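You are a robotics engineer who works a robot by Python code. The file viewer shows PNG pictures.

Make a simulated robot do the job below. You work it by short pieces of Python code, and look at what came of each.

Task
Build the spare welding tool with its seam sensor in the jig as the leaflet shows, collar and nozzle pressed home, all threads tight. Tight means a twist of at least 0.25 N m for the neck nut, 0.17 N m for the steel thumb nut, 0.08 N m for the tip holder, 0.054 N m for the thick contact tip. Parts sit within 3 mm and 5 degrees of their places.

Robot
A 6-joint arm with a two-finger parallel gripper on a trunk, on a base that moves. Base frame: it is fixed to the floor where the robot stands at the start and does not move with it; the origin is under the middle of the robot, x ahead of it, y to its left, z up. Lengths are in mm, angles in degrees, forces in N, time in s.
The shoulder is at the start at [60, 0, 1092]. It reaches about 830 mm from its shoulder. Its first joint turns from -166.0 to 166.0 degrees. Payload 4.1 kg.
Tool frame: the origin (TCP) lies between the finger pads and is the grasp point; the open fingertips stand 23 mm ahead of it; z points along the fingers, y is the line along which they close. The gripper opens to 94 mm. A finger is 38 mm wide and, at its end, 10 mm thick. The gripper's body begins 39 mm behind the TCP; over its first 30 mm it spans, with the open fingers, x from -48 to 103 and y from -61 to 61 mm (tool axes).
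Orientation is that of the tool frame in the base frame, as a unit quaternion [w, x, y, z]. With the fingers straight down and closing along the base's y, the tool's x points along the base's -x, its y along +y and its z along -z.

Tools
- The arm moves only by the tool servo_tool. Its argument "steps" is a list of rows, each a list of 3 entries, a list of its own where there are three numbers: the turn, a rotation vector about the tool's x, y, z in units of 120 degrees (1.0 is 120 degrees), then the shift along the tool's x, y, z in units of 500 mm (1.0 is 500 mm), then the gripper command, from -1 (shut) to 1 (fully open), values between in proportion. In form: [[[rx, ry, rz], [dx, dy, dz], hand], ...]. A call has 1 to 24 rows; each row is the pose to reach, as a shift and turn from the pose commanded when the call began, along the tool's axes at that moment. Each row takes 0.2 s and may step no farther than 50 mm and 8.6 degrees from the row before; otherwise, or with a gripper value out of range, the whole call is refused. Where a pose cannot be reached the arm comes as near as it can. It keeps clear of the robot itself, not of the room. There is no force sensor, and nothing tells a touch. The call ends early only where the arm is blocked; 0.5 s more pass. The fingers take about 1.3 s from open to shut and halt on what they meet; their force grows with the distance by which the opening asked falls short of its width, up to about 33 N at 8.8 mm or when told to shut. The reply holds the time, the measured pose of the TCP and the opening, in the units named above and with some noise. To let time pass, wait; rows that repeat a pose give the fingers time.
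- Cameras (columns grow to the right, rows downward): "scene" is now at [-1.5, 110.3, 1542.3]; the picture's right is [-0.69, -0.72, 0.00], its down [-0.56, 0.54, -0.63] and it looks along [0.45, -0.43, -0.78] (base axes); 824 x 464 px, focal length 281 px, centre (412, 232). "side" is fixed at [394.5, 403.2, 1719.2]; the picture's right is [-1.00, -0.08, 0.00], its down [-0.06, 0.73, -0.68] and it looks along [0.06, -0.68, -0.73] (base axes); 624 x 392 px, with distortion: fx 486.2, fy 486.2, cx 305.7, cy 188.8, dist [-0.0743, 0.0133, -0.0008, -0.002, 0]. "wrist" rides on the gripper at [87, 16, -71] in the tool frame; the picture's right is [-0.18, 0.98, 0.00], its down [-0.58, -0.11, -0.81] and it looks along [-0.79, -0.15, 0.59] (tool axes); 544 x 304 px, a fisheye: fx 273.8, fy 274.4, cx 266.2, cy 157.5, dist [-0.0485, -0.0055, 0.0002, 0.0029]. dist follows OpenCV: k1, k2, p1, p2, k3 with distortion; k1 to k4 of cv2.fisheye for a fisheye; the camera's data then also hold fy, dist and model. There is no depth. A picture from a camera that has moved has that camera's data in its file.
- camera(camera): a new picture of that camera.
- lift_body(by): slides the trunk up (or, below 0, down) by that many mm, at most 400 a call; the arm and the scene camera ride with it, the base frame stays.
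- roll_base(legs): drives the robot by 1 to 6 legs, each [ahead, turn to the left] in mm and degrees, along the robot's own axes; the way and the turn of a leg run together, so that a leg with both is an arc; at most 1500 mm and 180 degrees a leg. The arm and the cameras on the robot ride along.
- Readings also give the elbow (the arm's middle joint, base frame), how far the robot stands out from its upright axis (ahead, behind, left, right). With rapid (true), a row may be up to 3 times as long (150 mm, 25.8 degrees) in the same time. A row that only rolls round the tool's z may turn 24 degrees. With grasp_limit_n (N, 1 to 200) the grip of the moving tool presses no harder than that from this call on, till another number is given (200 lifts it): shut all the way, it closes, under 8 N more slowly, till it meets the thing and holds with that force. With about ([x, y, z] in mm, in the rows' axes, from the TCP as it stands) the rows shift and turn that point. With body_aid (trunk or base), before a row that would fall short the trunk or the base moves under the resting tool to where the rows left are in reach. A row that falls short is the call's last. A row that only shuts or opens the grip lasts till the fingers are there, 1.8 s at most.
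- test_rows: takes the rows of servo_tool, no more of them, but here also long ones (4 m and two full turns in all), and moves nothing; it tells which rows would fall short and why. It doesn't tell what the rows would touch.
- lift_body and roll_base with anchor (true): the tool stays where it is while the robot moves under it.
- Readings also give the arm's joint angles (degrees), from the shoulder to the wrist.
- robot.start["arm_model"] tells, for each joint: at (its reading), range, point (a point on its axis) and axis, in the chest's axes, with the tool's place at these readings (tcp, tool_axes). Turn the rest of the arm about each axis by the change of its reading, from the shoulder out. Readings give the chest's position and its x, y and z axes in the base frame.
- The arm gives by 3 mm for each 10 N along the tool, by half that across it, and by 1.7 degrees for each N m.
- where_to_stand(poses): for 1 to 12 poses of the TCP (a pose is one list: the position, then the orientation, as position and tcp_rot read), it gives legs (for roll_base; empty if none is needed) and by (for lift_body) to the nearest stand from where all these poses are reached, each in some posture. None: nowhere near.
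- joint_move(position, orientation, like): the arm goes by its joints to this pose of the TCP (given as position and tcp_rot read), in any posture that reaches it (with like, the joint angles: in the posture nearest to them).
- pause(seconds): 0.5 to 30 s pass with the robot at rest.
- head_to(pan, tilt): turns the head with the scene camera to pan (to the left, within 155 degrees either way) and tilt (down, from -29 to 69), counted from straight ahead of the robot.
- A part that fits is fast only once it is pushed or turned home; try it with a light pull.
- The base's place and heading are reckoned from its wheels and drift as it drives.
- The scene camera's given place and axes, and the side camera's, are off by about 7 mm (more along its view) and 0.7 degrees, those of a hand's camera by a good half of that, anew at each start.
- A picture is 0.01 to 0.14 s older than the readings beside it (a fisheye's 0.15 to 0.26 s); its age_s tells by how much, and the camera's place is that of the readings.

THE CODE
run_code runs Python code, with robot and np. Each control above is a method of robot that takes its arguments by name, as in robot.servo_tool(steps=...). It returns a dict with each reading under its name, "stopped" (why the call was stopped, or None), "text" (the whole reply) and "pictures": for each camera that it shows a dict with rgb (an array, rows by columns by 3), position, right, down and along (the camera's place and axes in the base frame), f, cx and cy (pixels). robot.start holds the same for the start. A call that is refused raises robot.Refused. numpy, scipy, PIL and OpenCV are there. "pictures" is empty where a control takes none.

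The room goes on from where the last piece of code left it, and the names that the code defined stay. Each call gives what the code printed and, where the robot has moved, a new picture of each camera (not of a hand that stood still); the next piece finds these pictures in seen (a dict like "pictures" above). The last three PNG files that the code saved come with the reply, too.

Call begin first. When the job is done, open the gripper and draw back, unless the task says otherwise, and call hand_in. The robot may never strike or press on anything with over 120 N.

Request:
begin()

```text
The code runs in /workdir/runs/start0.
t: 0.0
position: [8.1, -368.2, 1150.5]
tcp_rot: [0.001, 0.0, 1.0, 0.0]
width: 93.9
joint angles: [98.0, 1.0, 0.0, 108.0, 0.0, 70.9, -98.0]
elbow: [52.4, -40.5, 1403.4]
trunk travel left (down, up): [-522.0, 68.0]
robot x, y, heading: [-1.0, 0.2, -0.2]
stands out: [255.0, 255.0, 268.0, 429.0]
chest position: [-0.5, -0.4, 1091.3]
chest axes: [[1.0, 0.0, 0.0001], [0.0, 1.0, 0.0], [-0.0001, 0.0, 1.0]]
head pan, tilt: [-43.8, 51.1]
at 0 s; pictures: scene, wrist, side
```

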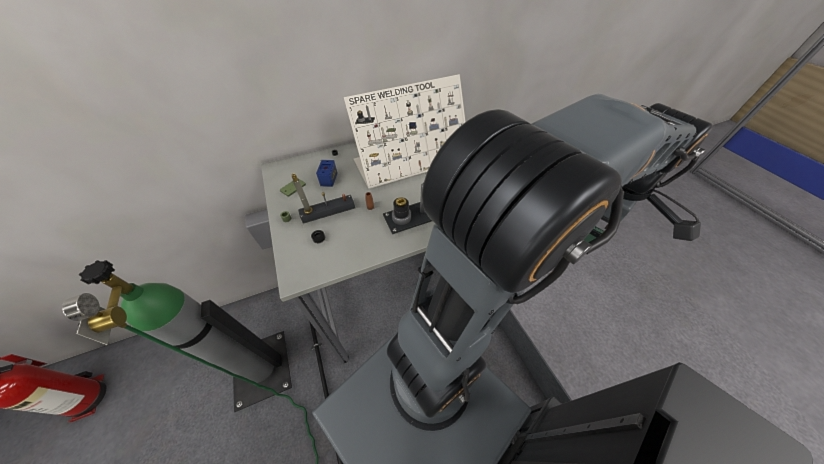

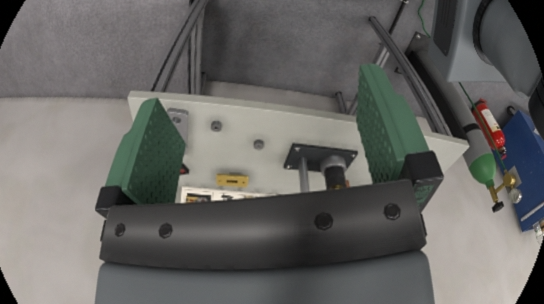

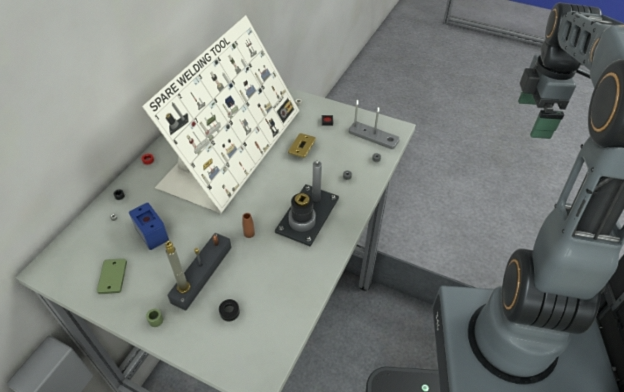

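```python
import os, json, cv2
from PIL import Image
print(os.getcwd())
for k,v in robot.start.items():
    if k=='pictures':
        for c,p in v.items():
            print(c,{kk:(vv if kk!='rgb' else vv.shape) for kk,vv in p.items()})
    else: print(k,v)
P=robot.start['pictures']
Image.fromarray(P['side']['rgb']).resize((1872,1176),Image.LANCZOS).save('side0.png')
Image.fromarray(P['scene']['rgb'][50:320,230:520]).resize((1450,1350),Image.LANCZOS).save('scene0.png')
print([m for m in dir(robot) if not m.startswith('_')])
```

```text
/workdir/runs/start0
stopped None
text t: 0.0
position: [8.1, -368.2, 1150.5]
tcp_rot: [0.001, 0.0, 1.0, 0.0]
width: 93.9
joint angles: [98.0, 1.0, 0.0, 108.0, 0.0, 70.9, -98.0]
elbow: [52.4, -40.5, 1403.4]
trunk travel left (down, up): [-522.0, 68.0]
robot x, y, heading: [-1.0, 0.2, -0.2]
stands out: [255.0, 255.0, 268.0, 429.0]
chest position: [-0.5, -0.4, 1091.3]
chest axes: [[1.0, 0.0, 0.0001], [0.0, 1.0, 0.0], [-0.0001, 0.0, 1.0]]
head pan, tilt: [-43.8, 51.1]
t 0.0
position [8.1, -368.2, 1150.5]
tcp_rot [0.001, 0.0, 1.0, 0.0]
width 93.9
joint angles [98.0, 1.0, 0.0, 108.0, 0.0, 70.9, -98.0]
elbow [52.4, -40.5, 1403.4]
trunk travel left (down, up) [-522.0, 68.0]
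robot x, y, heading [-1.0, 0.2, -0.2]
stands out [255.0, 255.0, 268.0, 429.0]
chest position [-0.5, -0.4, 1091.3]
chest axes [[1.0, 0.0, 0.0001], [0.0, 1.0, 0.0], [-0.0001, 0.0, 1.0]]
head pan, tilt [-43.8, 51.1]
scene {'position': array([-1.5000e+00,  1.1030e+02,  1.5423e+03]), 'right': array([-0.6918, -0.7221,  0.    ]), 'down': array([-0.5621,  0.5386, -0.6277]), 'along': array([ 0.4532, -0.4342, -0.7785]), 'f': 281.3, 'cx': 412.0, 'cy': 232.0, 'age_s': 0.077, 'rgb': (464, 824, 3)}
wrist {'position': array([ -78.5, -352.7, 1222.3]), 'right': array([1.843e-01, 9.829e-01, 7.000e-04]), 'down': array([ 0.5819, -0.1097,  0.8058]), 'along': array([ 0.7921, -0.1481, -0.5922]), 'f': 273.8, 'cx': 266.2, 'cy': 157.5, 'fy': 274.4, 'dist': array([-0.0485, -0.0055,  0.0002,  0.0029]), 'model': 'fisheye', 'age_s': 0.205, 'rgb': (304, 544, 3)}
side {'position': array([ 394.5,  403.2, 1719.2]), 'right': array([-0.9965, -0.0839,  0.    ]), 'down': array([-0.0614,  0.7297, -0.6811]), 'along': array([ 0.0571, -0.6787, -0.7322]), 'f': 486.2, 'cx': 305.7, 'cy': 188.8, 'fy': 486.2, 'dist': array([-0.0743,  0.0133, -0.0008, -0.002 ,  0.    ]), 'model': 'radial', 'age_s': 0.077, 'rgb': (392, 624, 3)}
arm_model {'at': [97.98, 1.04, 0.0, 108.05, 0.0, 70.91, -97.98], 'range': [[-164.0, 164.0], [-84.0, 118.0], [0.0, 0.0], [2.0, 147.0], [-164.0, 164.0], [-115.0, 115.0], [-172.0, 172.0]], 'point': [[60.0, 0.0, -160.8], [60.1, 0.0, 0.1], [59.8, -1.7, 93.7], [54.3, -41.5, 311.5], [38.5, -154.1, 310.5], [8.4, -368.4, 235.6], [8.4, -368.4, 165.6]], 'axis': [[-0.0001, 0.0, -1.0], [0.9903, -0.1388, -0.0001], [0.0, 0.0, 0.0], [0.9903, -0.1388, -0.0001], [-0.1312, -0.9359, -0.327], [0.9903, -0.1388, -0.0001], [-0.0001, 0.0, -1.0]], 'slides': [False, False, False, False, False, False, False], 'tcp': [8.4,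 -368.4, 58.6], 'tool_axes': [[-1.0, 0.0, 0.0001], [0.0, 1.0, 0.0], [-0.0001, 0.0, -1.0]]}
['Refused', 'start']
at 0 s; pictures: side0.png, scene0.png
```

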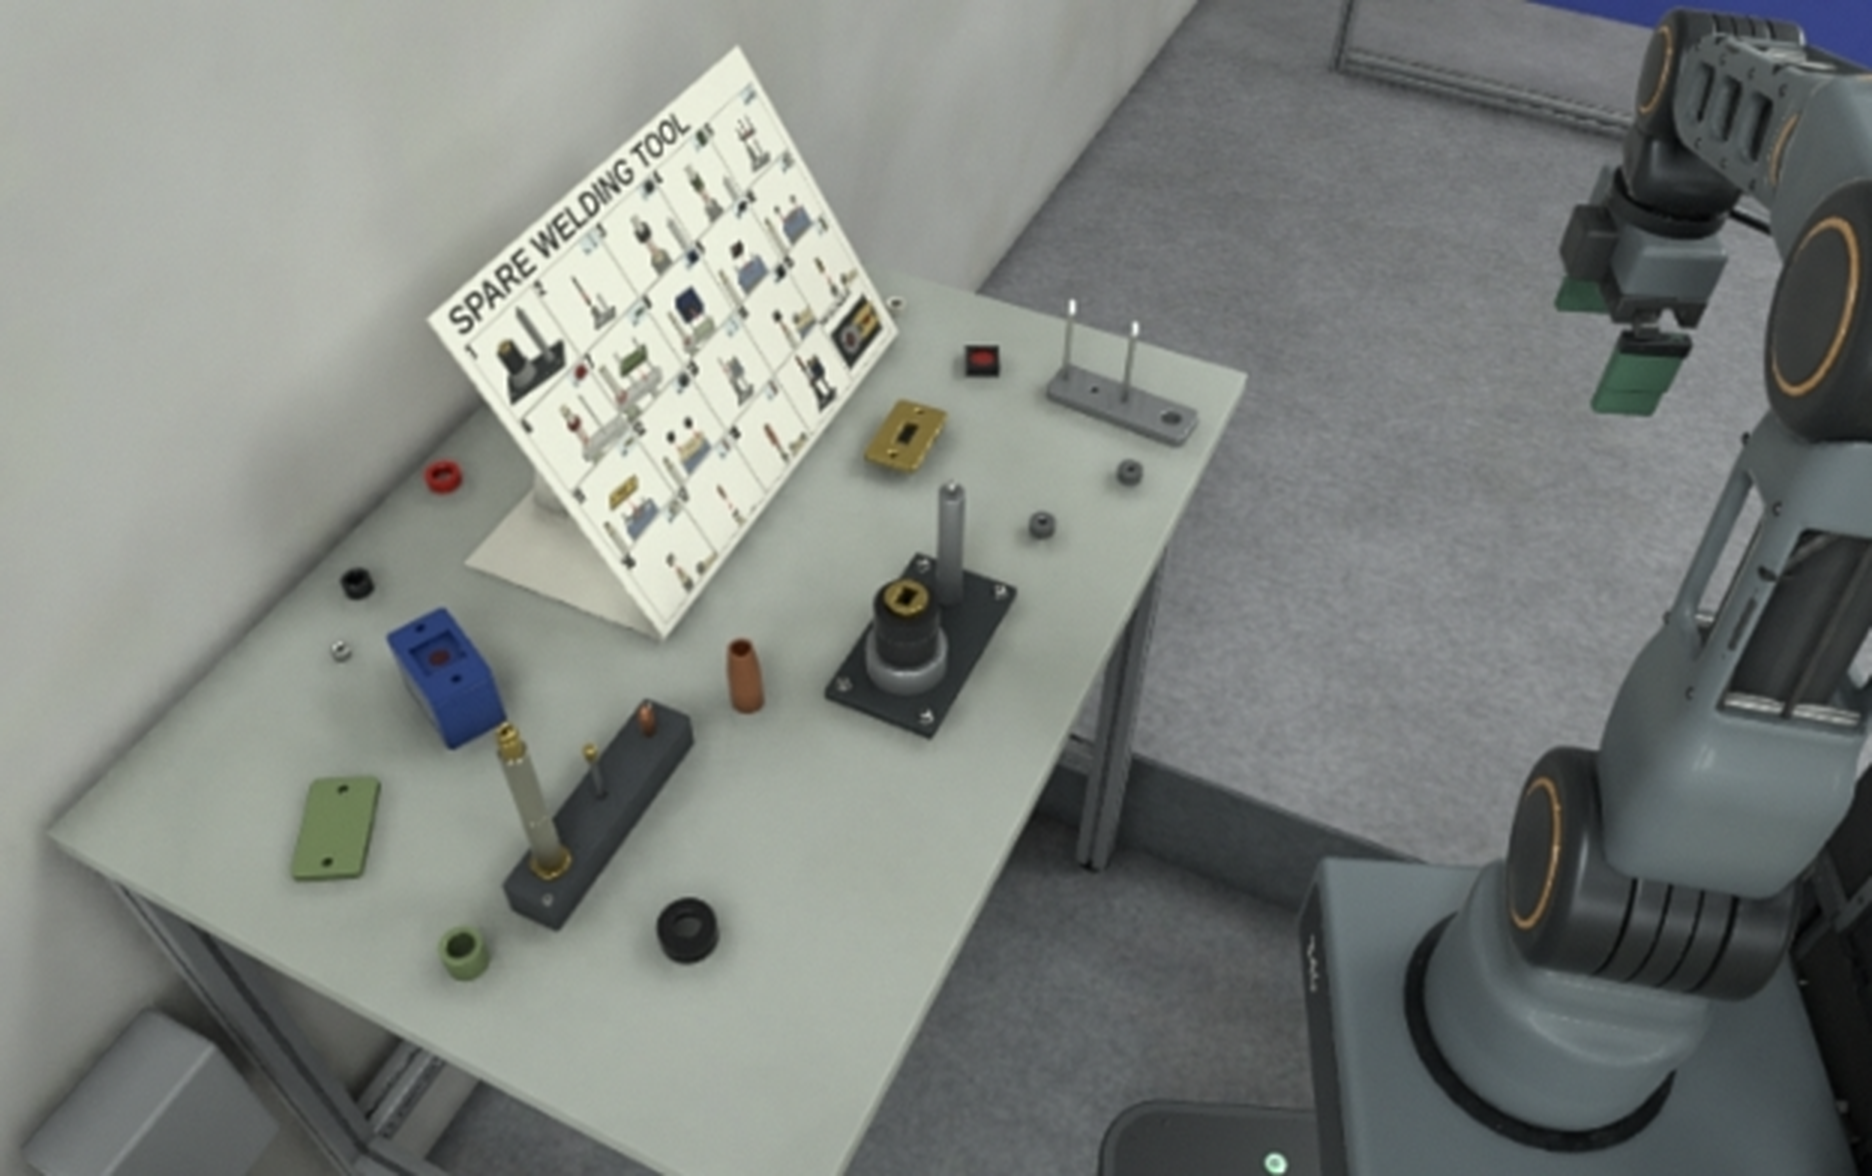

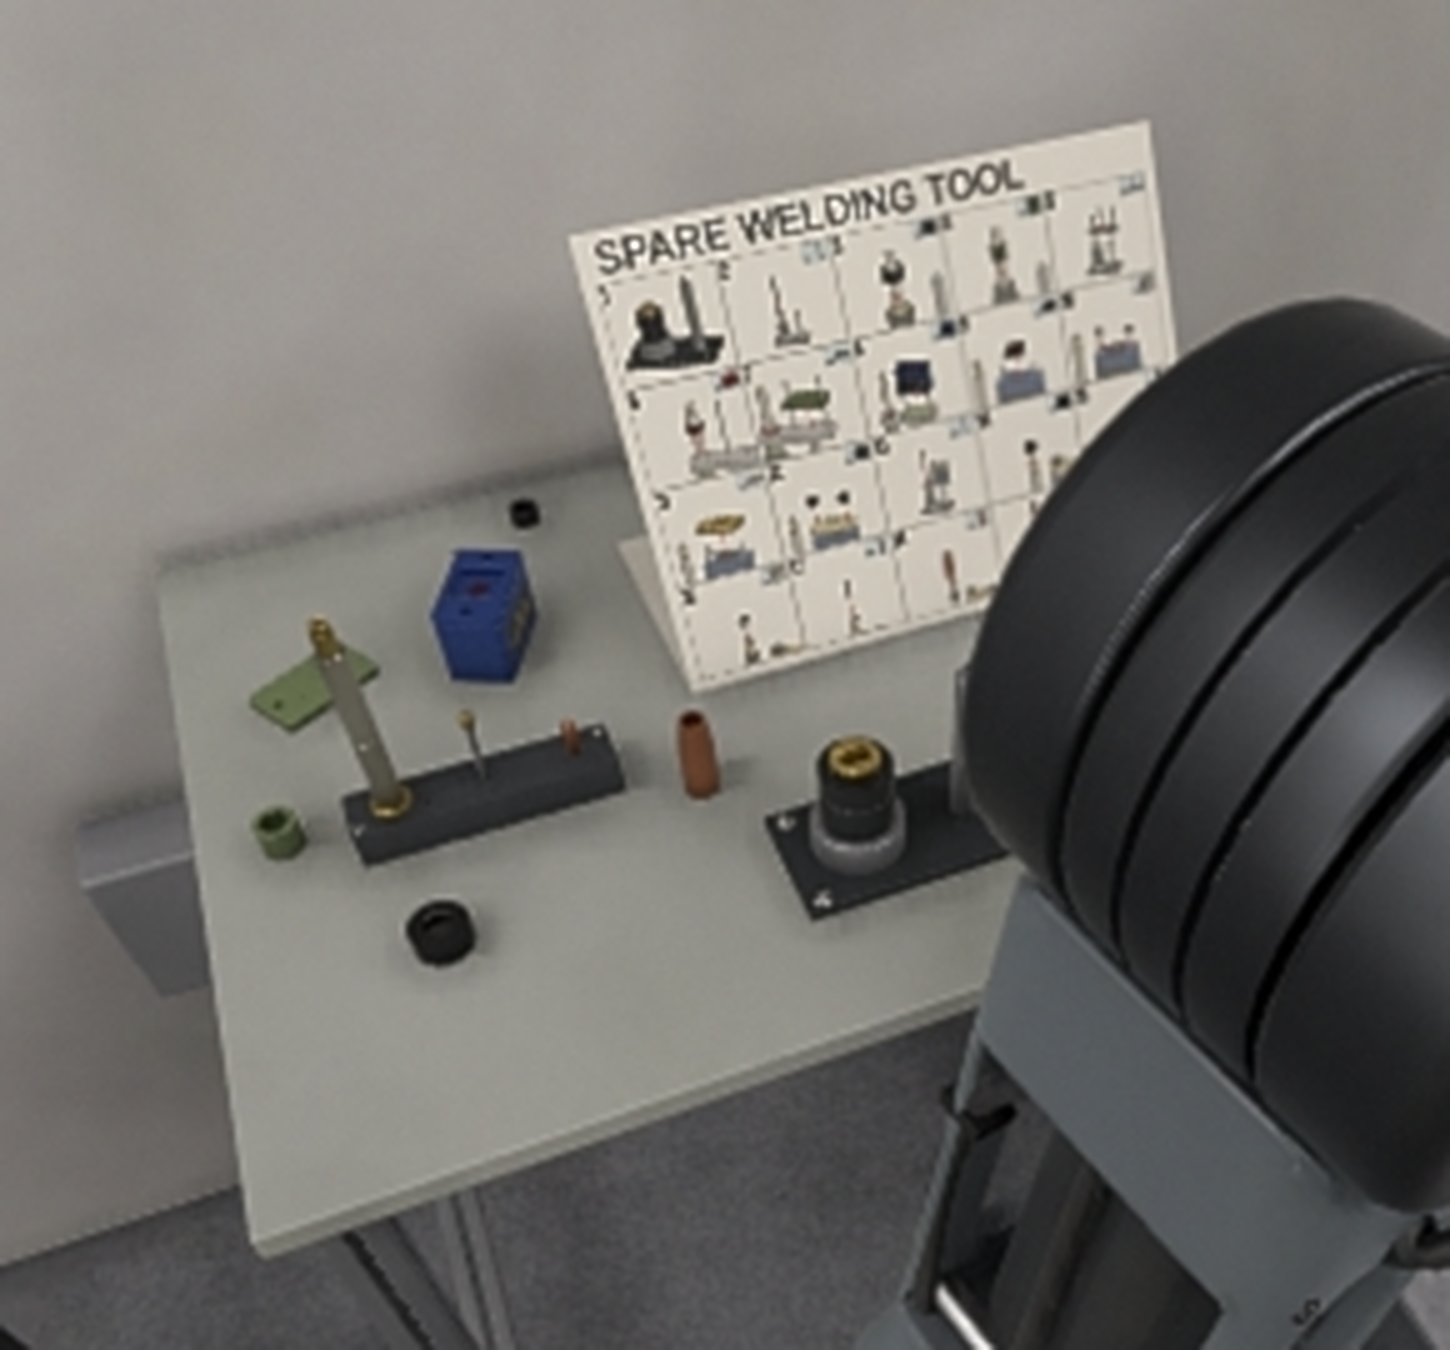

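```python
import time, pickle
from scipy.spatial.transform import Rotation as Rot
from scipy.optimize import least_squares
np.set_printoptions(precision=2, suppress=True, linewidth=160)
def camR(p):
    M=np.stack([p['right'],p['down'],p['along']],1).astype(float)
    u,s,vt=np.linalg.svd(M); return u@vt
def Kof(p): return np.array([[p['f'],0,p['cx']],[0,p.get('fy',p['f']),p['cy']],[0,0,1.]])
def proj_c(p,Xc):
    Xc=np.atleast_2d(Xc).astype(float)
    m=p.get('model')
    if m=='fisheye':
        r=np.hypot(Xc[:,0],Xc[:,1]); th=np.arctan2(r,Xc[:,2]); k=p['dist']
        td=th*(1+k[0]*th**2+k[1]*th**4+k[2]*th**6+k[3]*th**8)
        s=td/np.maximum(r,1e-9); x=Xc[:,0]*s; y=Xc[:,1]*s
    else:
        x=Xc[:,0]/Xc[:,2]; y=Xc[:,1]/Xc[:,2]
        if m=='radial':
            k1,k2,p1,p2,k3=p['dist']; r2=x*x+y*y; f=1+k1*r2+k2*r2**2+k3*r2**3
            x,y=x*f+2*p1*x*y+p2*(r2+2*x*x), y*f+p1*(r2+2*y*y)+2*p2*x*y
    return np.stack([p['f']*x+p['cx'],p.get('fy',p['f'])*y+p['cy']],1)
def proj(p,X):
    X=np.atleast_2d(X).astype(float)
    return proj_c(p,(X-p['position'])@camR(p))
def ray_c(p,uv):
    uv=np.atleast_2d(uv).astype(float); m=p.get('model')
    x=(uv[:,0]-p['cx'])/p['f']; y=(uv[:,1]-p['cy'])/p.get('fy',p['f'])
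    if m=='fisheye':
        td=np.hypot(x,y); th=td.copy(); k=p['dist']
        for _ in range(20):
            f=th*(1+k[0]*th**2+k[1]*th**4+k[2]*th**6+k[3]*th**8)-td
            th-=f/(1+3*k[0]*th**2+5*k[1]*th**4+7*k[2]*th**6+9*k[3]*th**8)
        s=np.sin(th)/np.maximum(td,1e-9); d=np.stack([x*s,y*s,np.cos(th)],1)
    else:
        if m=='radial':
            u=cv2.undistortPoints(uv.reshape(-1,1,2),Kof(p),np.array(p['dist'],float)).reshape(-1,2); x,y=u[:,0],u[:,1]
        d=np.stack([x,y,np.ones_like(x)],1)
    return d/np.linalg.norm(d,axis=1,keepdims=True)
def ray(p,uv): return ray_c(p,uv)@camR(p).T
def onz(p,uv,z):
    d=ray(p,uv); t=(z-p['position'][2])/d[:,2]; r=p['position']+d*t[:,None]
    return r[0] if len(r)==1 else r
def tri(obs):
    A=np.zeros((3,3)); b=np.zeros(3)
    for p,uv in obs:
        d=ray(p,uv)[0]; M=np.eye(3)-np.outer(d,d); A+=M; b+=M@p['position']
    X=np.linalg.solve(A,b)
    return X,np.array([np.linalg.norm(proj(p,X)[0]-uv) for p,uv in obs])
S=lambda u,v:((u+.5)/3-.5,(v+.5)/3-.5)
C=lambda u,v:((u+.5)/5-.5+230,(v+.5)/5-.5+50)
pts={'corner back left':(S(50,832),C(158,568)),'leaf TL':(S(429,319),C(569,237)),'leaf TR':(S(737,45),C(1148,120)),'leaf BL':(S(664,638),C(694,692)),
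'socket':(S(907,596),C(854,755)),'nozzle top':(S(741,648),C(692,718)),'neck top':(S(508,732),C(319,626)),'nut':(S(688,922),C(440,920)),'green':(S(463,944),C(277,822)),'jigcorner':(S(931,733),C(815,912)),'blackring':(S(357,577),C(524,508))}
for k,(a,b) in pts.items(): print(k,*tri([(P['side'],a),(P['scene'],b)]))
```

```text
corner back left [1044.87  -85.1   863.14] [0.54 0.3 ]
leaf TL [ 785.97 -346.78 1122.2 ] [0.81 0.55]
leaf TR [ 644.47 -738.62 1122.88] [0.3  0.24]
leaf BL [ 649.11 -298.79  861.52] [0.89 0.58]
socket [ 459.93 -284.39  943.91] [0.94 0.67]
nozzle top [ 575.58 -247.83  918.84] [0.73 0.49]
neck top [ 674.87  -79.64 1031.94] [1.37 0.86]
nut [581.56 -52.19 875.36] [0.84 0.53]
green [720.89 -20.15 879.11] [1.38 0.82]
jigcorner [ 437.82 -227.52  860.97] [0.61 0.42]
blackring [ 900.81 -327.93  874.72] [1.22 0.74]
at 0 s; pictures: none, as the robot has not moved
```

```python
def ortho(p,z,x0,x1,y0,y1,res=1.0,grid=50):
    # image: right=+x, up=+y
    xs=np.arange(x0,x1,res); ys=np.arange(y1,y0,-res)
    X,Y=np.meshgrid(xs,ys); W=np.stack([X.ravel(),Y.ravel(),np.full(X.size,z)],1)
    uv=proj(p,W).astype(np.float32)
    im=cv2.remap(p['rgb'],uv[:,0].reshape(X.shape),uv[:,1].reshape(X.shape),cv2.INTER_CUBIC)
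    if grid:
        ov=im.copy()
        for x in np.arange(np.ceil(x0/grid)*grid,x1,grid):
            c=int(round((x-x0)/res)); cv2.line(ov,(c,0),(c,im.shape[0]),(255,255,0),1); cv2.putText(im,'%g'%x,(c+2,12),0,0.4,(255,0,0),1);cv2.putText(ov,'%g'%x,(c+2,12),0,0.4,(255,0,0),1)
        for y in np.arange(np.ceil(y0/grid)*grid,y1,grid):
            r=int(round((y1-y)/res)); cv2.line(ov,(0,r),(im.shape[1],r),(255,255,0),1); cv2.putText(im,'%g'%y,(2,r-2),0,0.4,(255,0,0),1);cv2.putText(ov,'%g'%y,(2,r-2),0,0.4,(255,0,0),1)
        im=cv2.addWeighted(im,0.7,ov,0.3,0)
    return im
def save(im,name): Image.fromarray(im).save(name)
save(ortho(P['side'],860,0,1100,-1000,200,1.0,100),'top.png')
for n,uv in {'FR':S(1246,376),'BR':S(900,275),'front':S(836,1175),'left':S(480,1085)}.items(): print(n,onz(P['side'],uv,860))
print('FL',onz(P['scene'],C(256,1245),860))
```

```text
FR [ 180.2 -658.7  860. ]
BR [ 512.52 -786.38  860.  ]
front [468.35  95.11 860.  ]
left [691.92  60.43 860.  ]
FL [471.58 132.44 860.  ]
at 0 s; pictures: top.png
```

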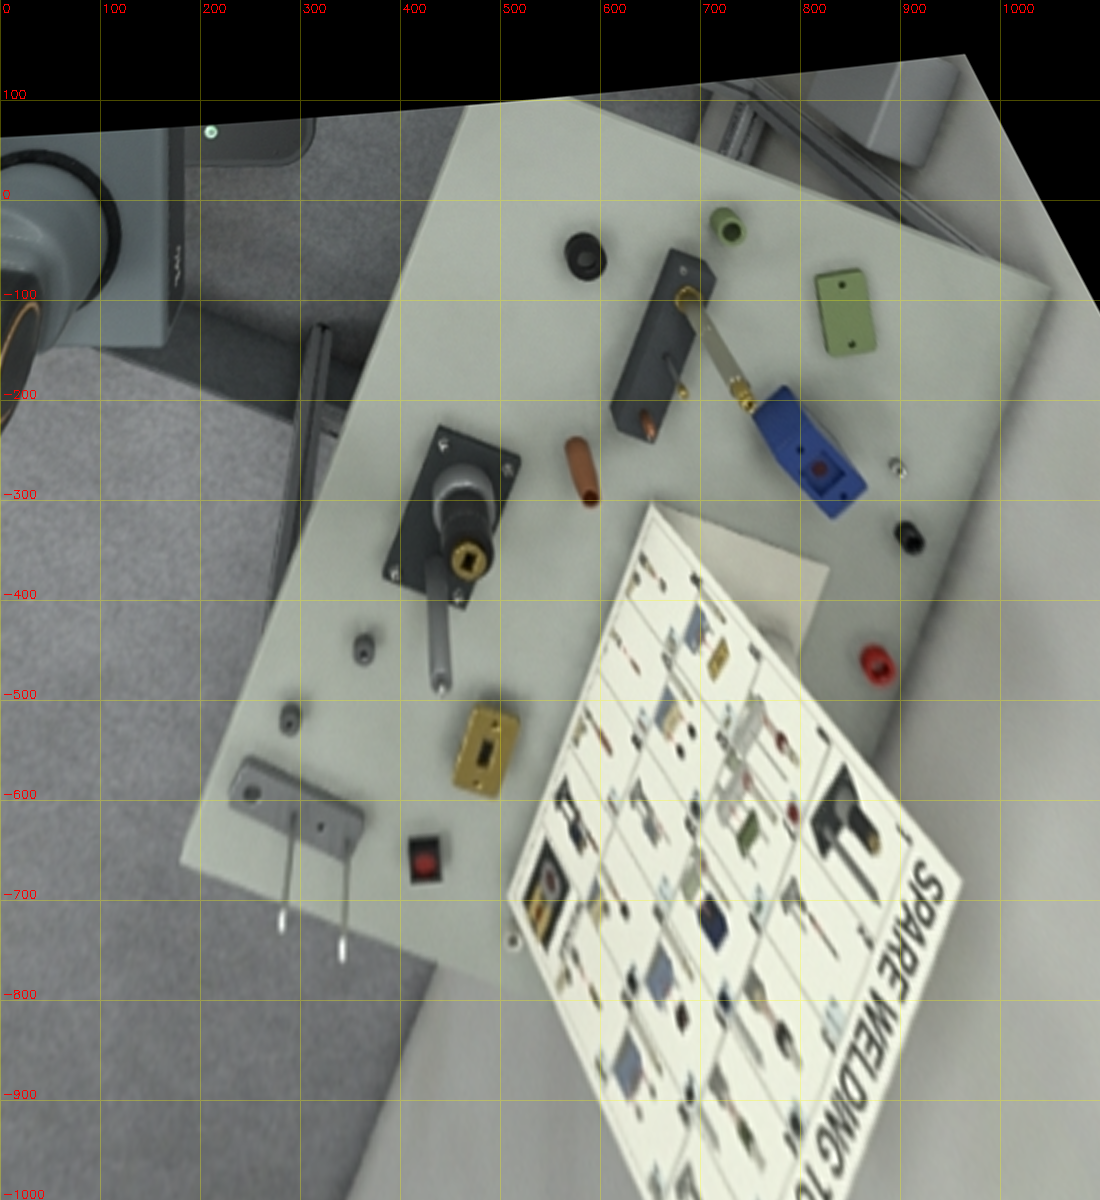

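```python
def q2R(q): return Rot.from_quat([q[1],q[2],q[3],q[0]]).as_matrix()
def R2q(R):
    q=Rot.from_matrix(R).as_quat(); return [float(q[3]),float(q[0]),float(q[1]),float(q[2])]
def Rz(a): return Rot.from_euler('z',a,degrees=True).as_matrix()
def Ry(a): return Rot.from_euler('y',a,degrees=True).as_matrix()
def Rx(a): return Rot.from_euler('x',a,degrees=True).as_matrix()
R0=np.diag([-1.,1,-1])
def Rt(yaw,tilt=0,roll=0):
    # tilt>0: fingers lean forward (away from the camera side)
    return Rz(yaw)@Ry(-tilt)@Rx(roll)@R0
class G: pass
G.last=robot.start; G.p=np.array(robot.start['position'],float); G.R=q2R(robot.start['tcp_rot']); G.h=1.0
def meas(r=None):
    r=r or G.last
    return np.array(r['position'],float),q2R(r['tcp_rot'])
rs=[robot.pause(seconds=0.5) for i in range(6)]
for r in rs: print(r['position'],r['tcp_rot'],r['width'],r['joint angles'],r['robot x, y, heading'],r['t'])
r=robot.camera(camera='wrist'); print(r.keys()); print(r['text']); print({k:v for k,v in r['pictures']['wrist'].items() if k!='rgb'})
U=np.array([0.9385,-0.3453,0]); V=np.array([0.3453,0.9385,0]); Z=np.array([0,0,1.])
def uvz(X): X=np.asarray(X,float); return np.array([X@U,X@V,X[2]])
def xyz(u,v,z): return u*U+v*V+z*Z
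poses=[]
for X in [(460,-284,1100),(460,-284,950),(675,-80,1000),(720,-20,880),(845,-112,880),(800,-240,900),(290,-600,880),(420,-650,880)]:
    poses.append(list(X)+R2q(Rt(-20)))
print(robot.where_to_stand(poses=poses)['text'])
print(robot.where_to_stand(poses=poses+[[870,-455,880]+R2q(Rt(-20))])['text'])
```

```text
[8.1, -368.2, 1150.6] [0.001, 0.0, 1.0, 0.0] 93.9 [98.0, 1.0, 0.0, 108.0, 0.0, 70.9, -98.0] [-1.0, 0.2, -0.2] 0.5
[8.1, -368.2, 1150.5] [0.001, 0.0, 1.0, 0.0] 93.9 [98.0, 1.0, 0.0, 108.0, 0.0, 70.9, -98.0] [-1.0, 0.2, -0.2] 1.0
[8.1, -368.2, 1150.5] [0.001, 0.0, 1.0, 0.0] 93.9 [98.0, 1.0, 0.0, 108.0, 0.0, 70.9, -98.0] [-1.0, 0.2, -0.2] 1.5
[8.1, -368.2, 1150.5] [0.001, 0.0, 1.0, 0.0] 93.9 [98.0, 1.0, 0.0, 108.0, 0.0, 70.9, -98.0] [-1.0, 0.2, -0.2] 2.0
[8.1, -368.2, 1150.5] [0.001, 0.0, 1.0, 0.0] 93.9 [98.0, 1.0, 0.0, 108.0, 0.0, 70.9, -98.0] [-1.0, 0.2, -0.2] 2.5
[8.1, -368.2, 1150.5] [0.001, 0.0, 1.0, 0.0] 93.9 [98.0, 1.0, 0.0, 108.0, 0.0, 70.9, -98.0] [-1.0, 0.2, -0.2] 3.1
dict_keys(['stopped', 'text', 'taken', 'pictures'])
taken
{'position': array([ -78.5, -352.7, 1222.3]), 'right': array([0.18, 0.98, 0.  ]), 'down': array([ 0.58, -0.11,  0.81]), 'along': array([ 0.79, -0.15, -0.59]), 'f': 273.8, 'cx': 266.2, 'cy': 157.5, 'fy': 274.4, 'dist': array([-0.05, -0.01,  0.  ,  0.  ]), 'model': 'fisheye', 'age_s': 0.192}
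legs: [[0.0, -33.7], [270.4, 0.0], [0.0, 33.7]]
by: -200.0
legs: [[0.0, -45.0], [424.3, 0.0], [0.0, 15.0]]
by: -200.0
at 3 s; pictures: scene, wrist, side
```

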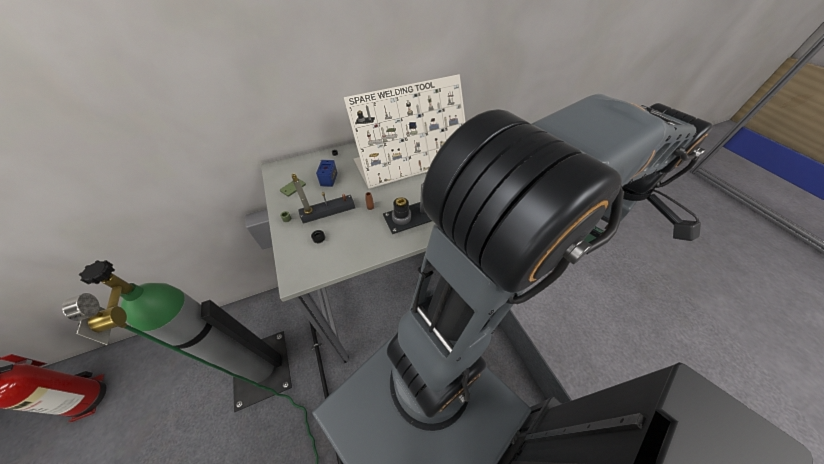

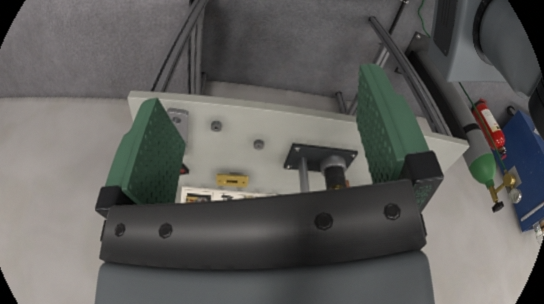

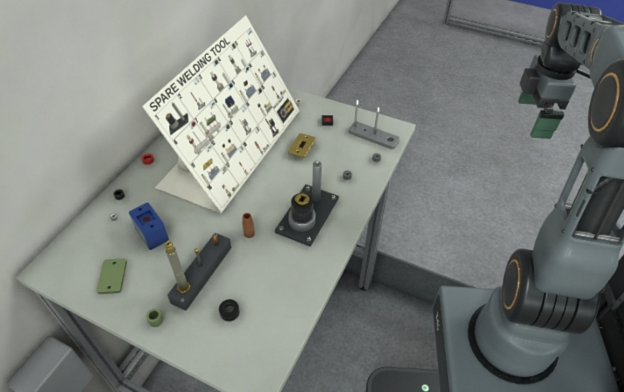

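```python
def hw(w): return float(np.clip(w/47.0-1,-1,1))
def rows_from(poses,p0,R0_):
    rows=[]
    for p,R,h in poses:
        rv=Rot.from_matrix(R0_.T@R).as_rotvec(degrees=True)/120.
        d=R0_.T@(np.asarray(p,float)-p0)/500.
        rows.append([[float(x) for x in rv],[float(x) for x in d],float(h)])
    return rows
def interp(p0,Ra,p1,Rb,h,step=30,astep=7,rollstep=20):
    rv=Rot.from_matrix(Ra.T@Rb).as_rotvec(degrees=True); a=np.linalg.norm(rv); d=np.linalg.norm(p1-p0)
    pure=(d<1e-6 and np.hypot(rv[0],rv[1])<1e-6)
    n=int(max(1,np.ceil(d/step-1e-9),np.ceil(a/(rollstep if pure else astep)-1e-9)))
    return [(p0+(p1-p0)*i/n, Ra@Rot.from_rotvec(rv*i/n,degrees=True).as_matrix(), h) for i in range(1,n+1)]
G.log=[]
def run(poses,quiet=False,**kw):
    i=0; r=None
    while i<len(poses):
        ch=[]
        for q in poses[i:i+24]:
            if ch and np.linalg.norm(Rot.from_matrix(G.R.T@q[1]).as_rotvec(degrees=True))>118: break
            if ch and np.abs(G.R.T@(q[0]-G.p)).max()>495: break
            ch.append(q)
        r=robot.servo_tool(steps=rows_from(ch,G.p,G.R),**kw); G.last=r; i+=len(ch)
        G.p,G.R,G.h=np.array(ch[-1][0],float),ch[-1][1],ch[-1][2]
        G.log.append((r['t'],G.p.copy(),G.R.copy(),r['position'],r['tcp_rot'],r['width']))
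        if r['stopped']:
            print('STOPPED:',r['stopped']); print(r['text']); G.p,G.R=meas(r); raise RuntimeError('stopped')
    if not quiet: stat()
    return r
def err():
    p,R=meas(); return p-G.p, Rot.from_matrix(R@G.R.T).as_rotvec(degrees=True)
def stat():
    r=G.last; e,a=err()
    print('t',r['t'],'pos',r['position'],'err',e,'rot',a,'w',r['width'],'j',r['joint angles'])
def move(p=None,R=None,h=None,step=30,astep=7,rollstep=20,hold=0,**kw):
    p=G.p if p is None else np.array(p,float); R=G.R if R is None else R; h=G.h if h is None else h
    ps=interp(G.p,G.R,p,R,h,step,astep,rollstep); ps+= [ps[-1]]*hold
    return run(ps,**kw)
def test(p,R):
    ps=interp(G.p,G.R,np.array(p,float),R,G.h,200,30)
    return robot.test_rows(steps=rows_from(ps,G.p,G.R))['text']
def cam(c='wrist'): return robot.camera(camera=c)['pictures'][c]
def up(im,s=3,flip=False):
    im=cv2.resize(im,None,fx=s,fy=s,interpolation=cv2.INTER_CUBIC)
    return np.ascontiguousarray(im[::-1,::-1]) if flip else im
LBL=np.array([649.1,-298.8,861.5]); LTL=np.array([786.,-346.8,1122.2]); LTR=np.array([644.5,-738.6,1122.9])
lx=(LTR-LTL); LW=np.linalg.norm(lx); lx/=LW; ly=LBL-LTL; LH=np.linalg.norm(ly); ly/=LH; ln=np.cross(ly,lx); ln/=np.linalg.norm(ln)
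print(LW,LH,ln,lx@ly)
G.R=Rt(0)
Lc=LTL+lx*LW/2+ly*LH/2
tgt=Lc+ln*190; print(tgt)
print(test(tgt,Rt(-20,25)))
```

```text
416.5692979565345 298.34560496176243 [-0.82  0.3   0.49] 0.003077365763652678
[ 490.7  -462.16 1084.58]
every row is in reach
at 3 s; pictures: scene, wrist, side
```

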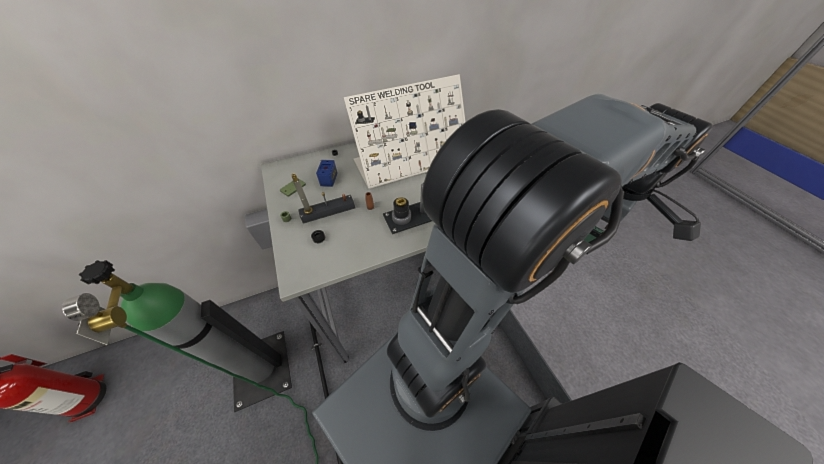

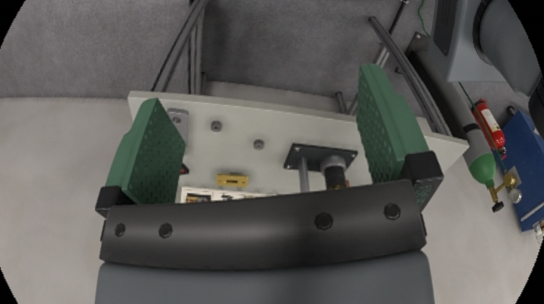

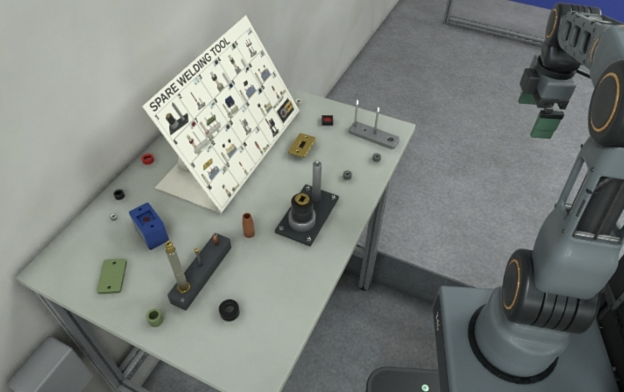

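```python
move([400,-420,1150],Rt(-20,20))
move(tgt,Rt(-20,25))
p=cam(); save(up(p['rgb'],3,True),'w.png'); G.leaf=[p]
```

```text
t 6.3 pos [402.2, -419.6, 1148.3] err [ 2.2  0.4 -1.7] rot [ 0.08  0.33 -0.  ] w 93.9 j [54.4, 23.2, 0.0, 81.3, 12.7, 59.8, -39.2]
t 7.5 pos [491.5, -462.8, 1083.8] err [ 0.8  -0.64 -0.78] rot [0.17 0.   0.11] w 93.9 j [50.6, 41.4, 0.0, 64.5, 15.7, 53.6, -37.7]
at 7 s; pictures: scene, wrist, side, w.png
```

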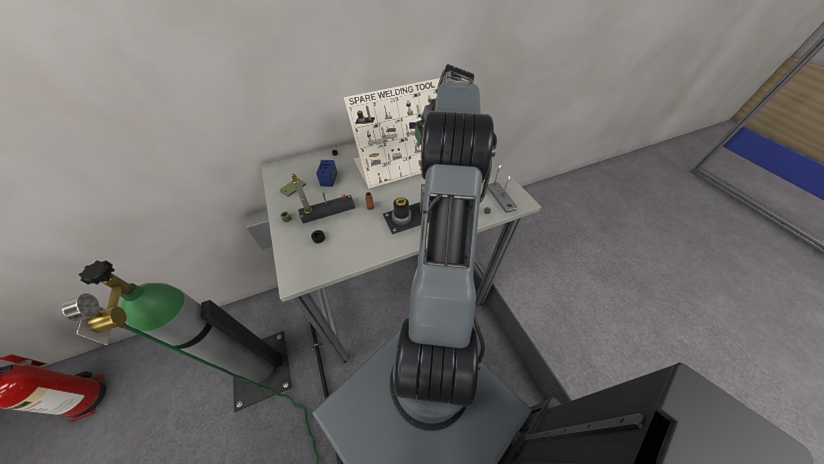

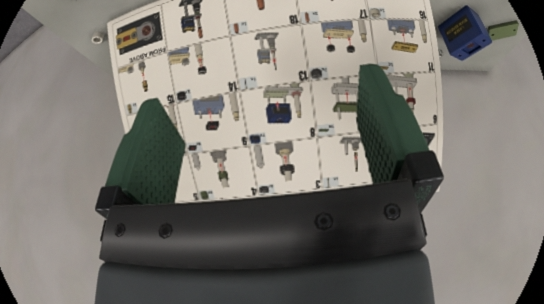

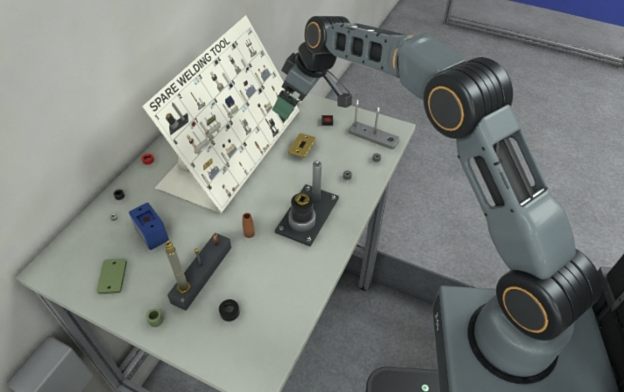

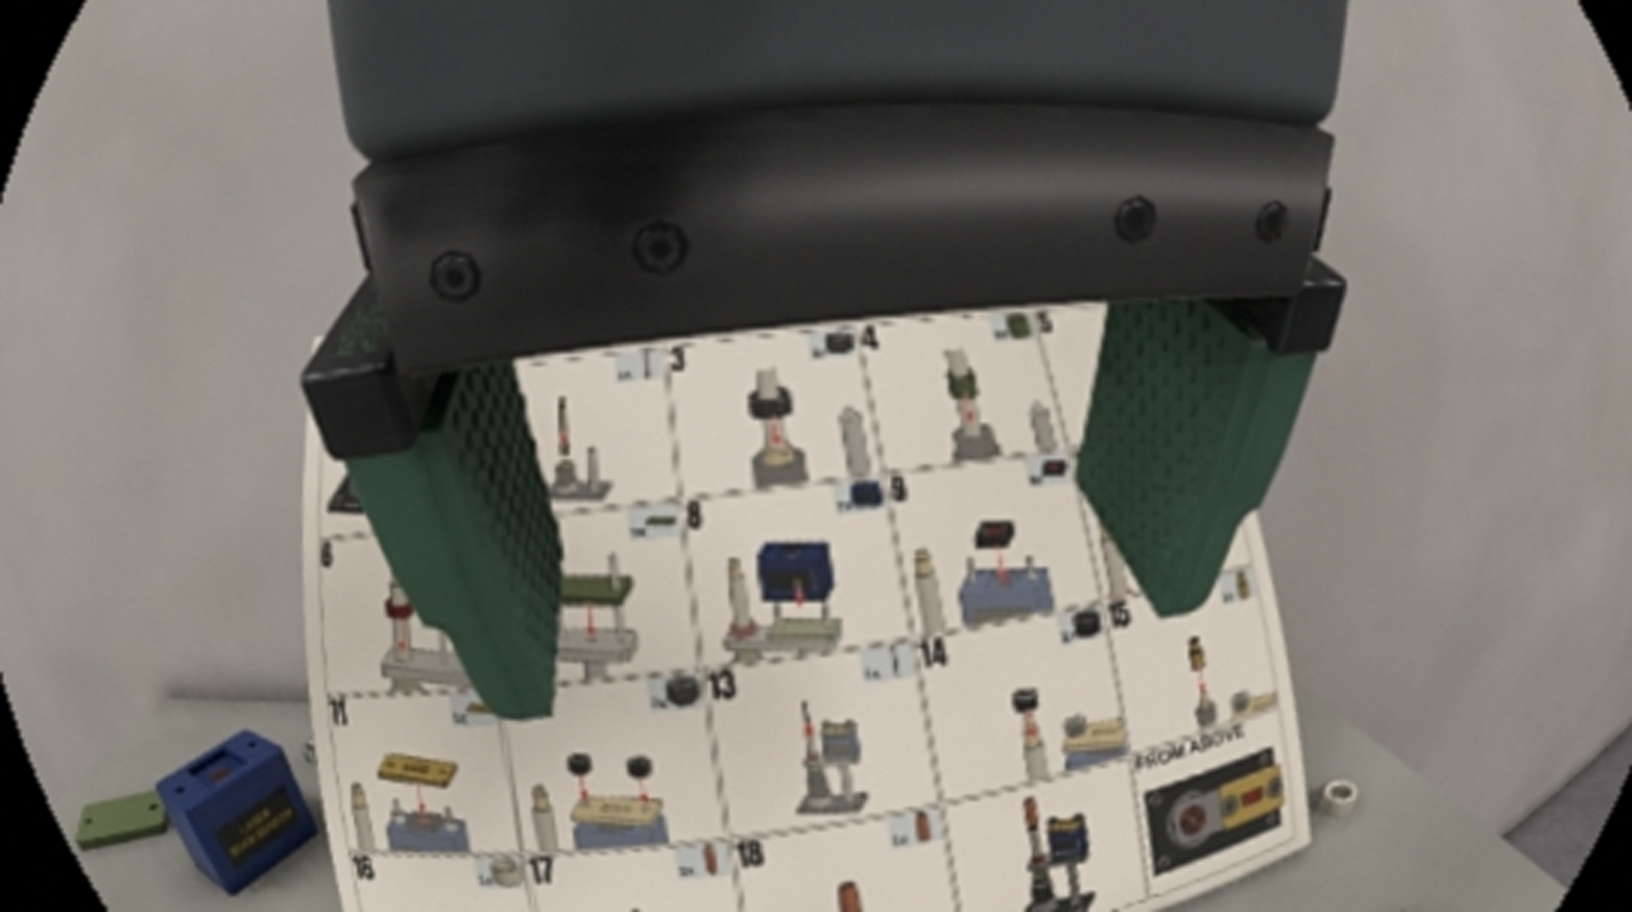

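```python
for uv in [S(1322,858),S(1340,1175),S(1300,935),S(1450,865)]:
    print(onz(P['side'],uv,931))
for uv in [(314,413),(386,337),(530,408),(340,464)]:
    print(onz(P['scene'],uv,931))
print('legs',onz(P['side'],S(1095,865),0),onz(P['scene'],(346,361),0),onz(P['scene'],(481,303),0))
print(uvz(onz(P['side'],S(1095,865),0)),uvz(onz(P['scene'],(346,361),0)))
r=robot.head_to(pan=0,tilt=69)
p=cam('scene'); save(up(p['rgb'],2),'s.png')
```

```text
[ 182.13 -100.21  931.  ]
[190.96 100.2  931.  ]
[200.74 -44.76 931.  ]
[ 101.37 -100.88  931.  ]
[170.44 195.03 931.  ]
[184.01   9.84 931.  ]
[-99.98 -98.55 931.  ]
[ 77.12 202.17 931.  ]
legs [ 242.57 -660.1     0.  ] [515.96  84.53   0.  ] [ 231.68 -672.28    0.  ]
[ 455.58 -535.74    0.  ] [455.04 257.49   0.  ]
at 9 s; pictures: scene, wrist, side, s.png
```

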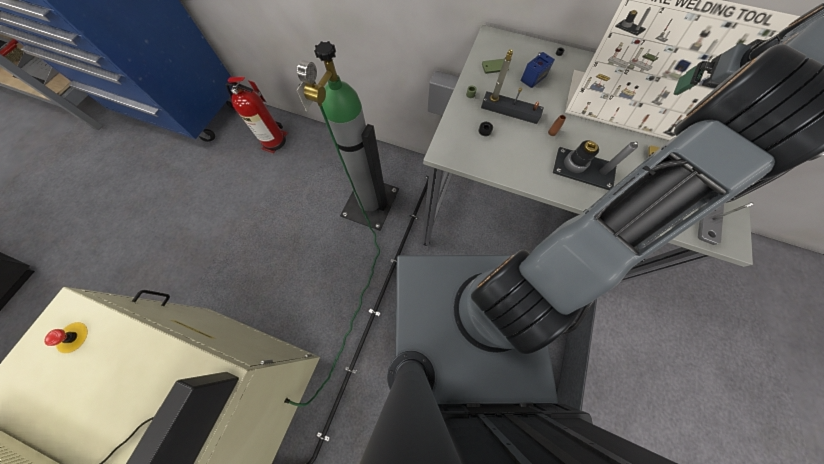

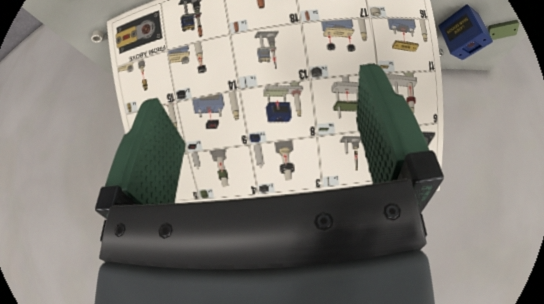

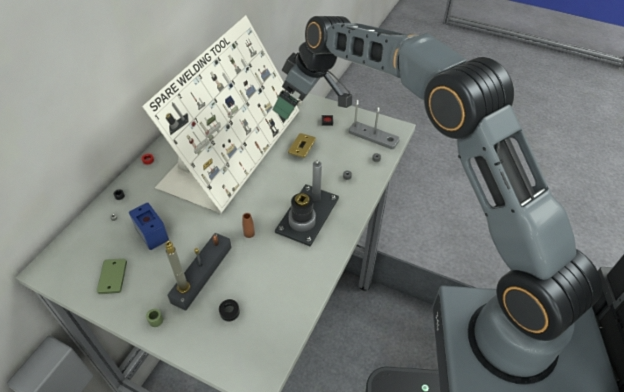

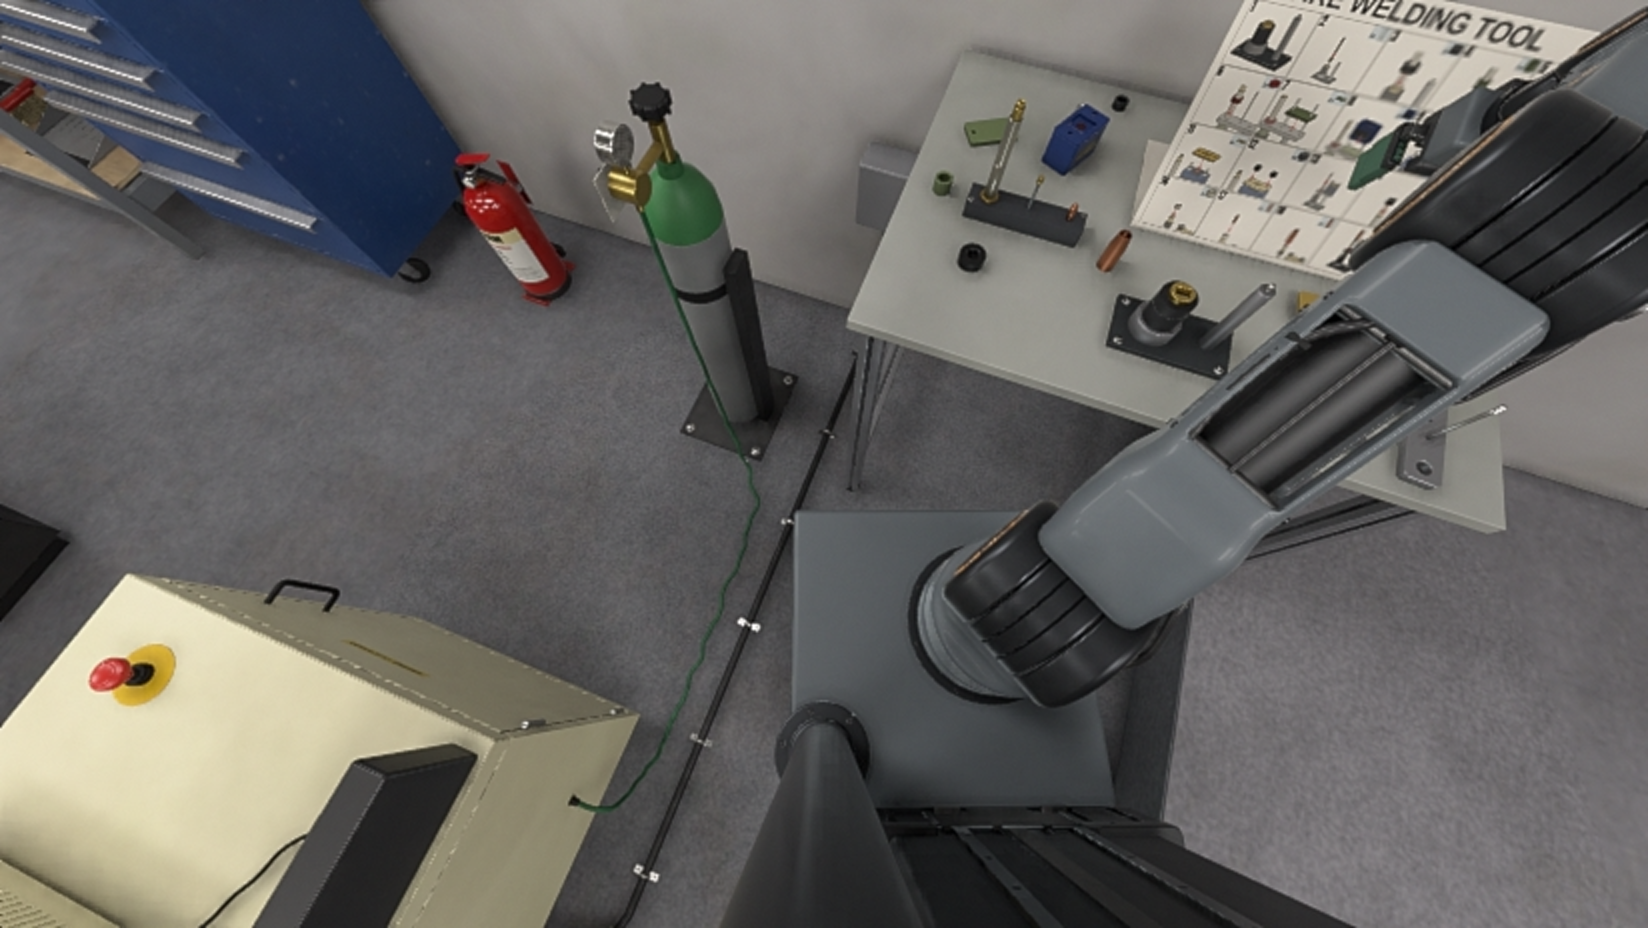

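```python
move([400,-380,1200],Rt(-20,15))
move([360,-60,1230],Rt(-10,0))
def sync(r):
    G.last=r; G.p,G.R=meas(r)
    print(r['stopped'],r['position'],r['tcp_rot'],'base',r['robot x, y, heading'],'trunk',r['trunk travel left (down, up)'],'out',r['stands out'])
sync(robot.roll_base(legs=[[0,-90],[120,0],[0,70]]))
print(uvz(list(G.last['robot x, y, heading'][:2])+[0]))
```

```text
t 10.6 pos [402.4, -379.8, 1199.6] err [ 2.4  0.2 -0.4] rot [-0.03  0.06  0.  ] w 93.9 j [50.6, 18.2, 0.0, 79.1, 8.0, 69.9, -32.5]
t 13.2 pos [358.4, -59.9, 1227.4] err [-1.6  0.1 -2.6] rot [-0.35 -0.08 -0.21] w 93.9 j [11.0, -13.0, 0.0, 109.0, -0.3, 83.8, -0.7]
None [322.0, -296.6, 1228.0] [0.002, 0.25, 0.968, -0.001] base [9.4, -120.5, -19.3] trunk [-522.0, 68.0] out [409.0, 255.0, 276.0, 268.0]
[  50.43 -109.84    0.  ]
at 21 s; pictures: scene, wrist, side
```

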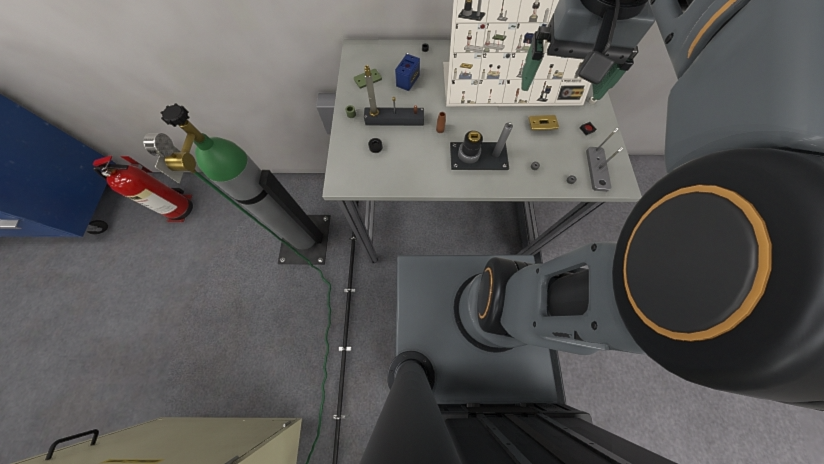

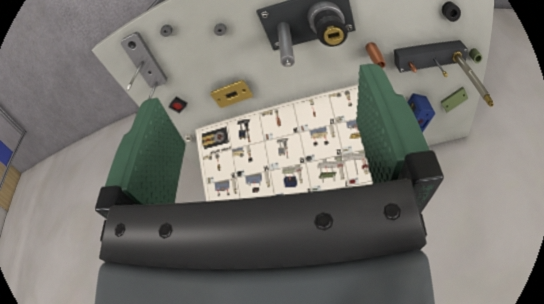

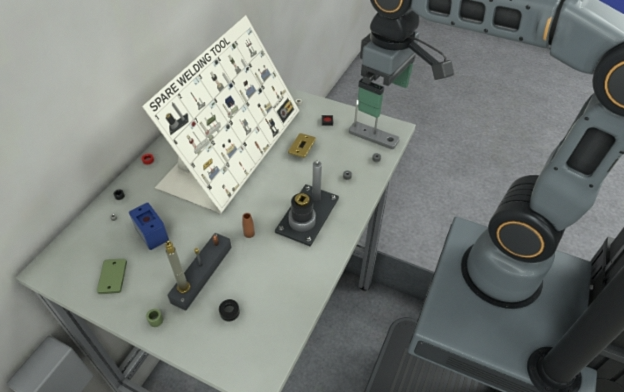

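```python
sync(robot.roll_base(legs=[[110,0]]))
print(uvz(list(G.last['robot x, y, heading'][:2])+[0]))
robot.head_to(pan=-15,tilt=55)
```

```text
None [427.1, -329.7, 1228.5] [0.002, 0.249, 0.968, -0.001] base [106.8, -159.6, -19.0] trunk [-522.0, 68.0] out [408.0, 255.0, 276.0, 268.0]
[ 155.34 -112.91    0.  ]
at 24 s; pictures: scene, wrist, side
```

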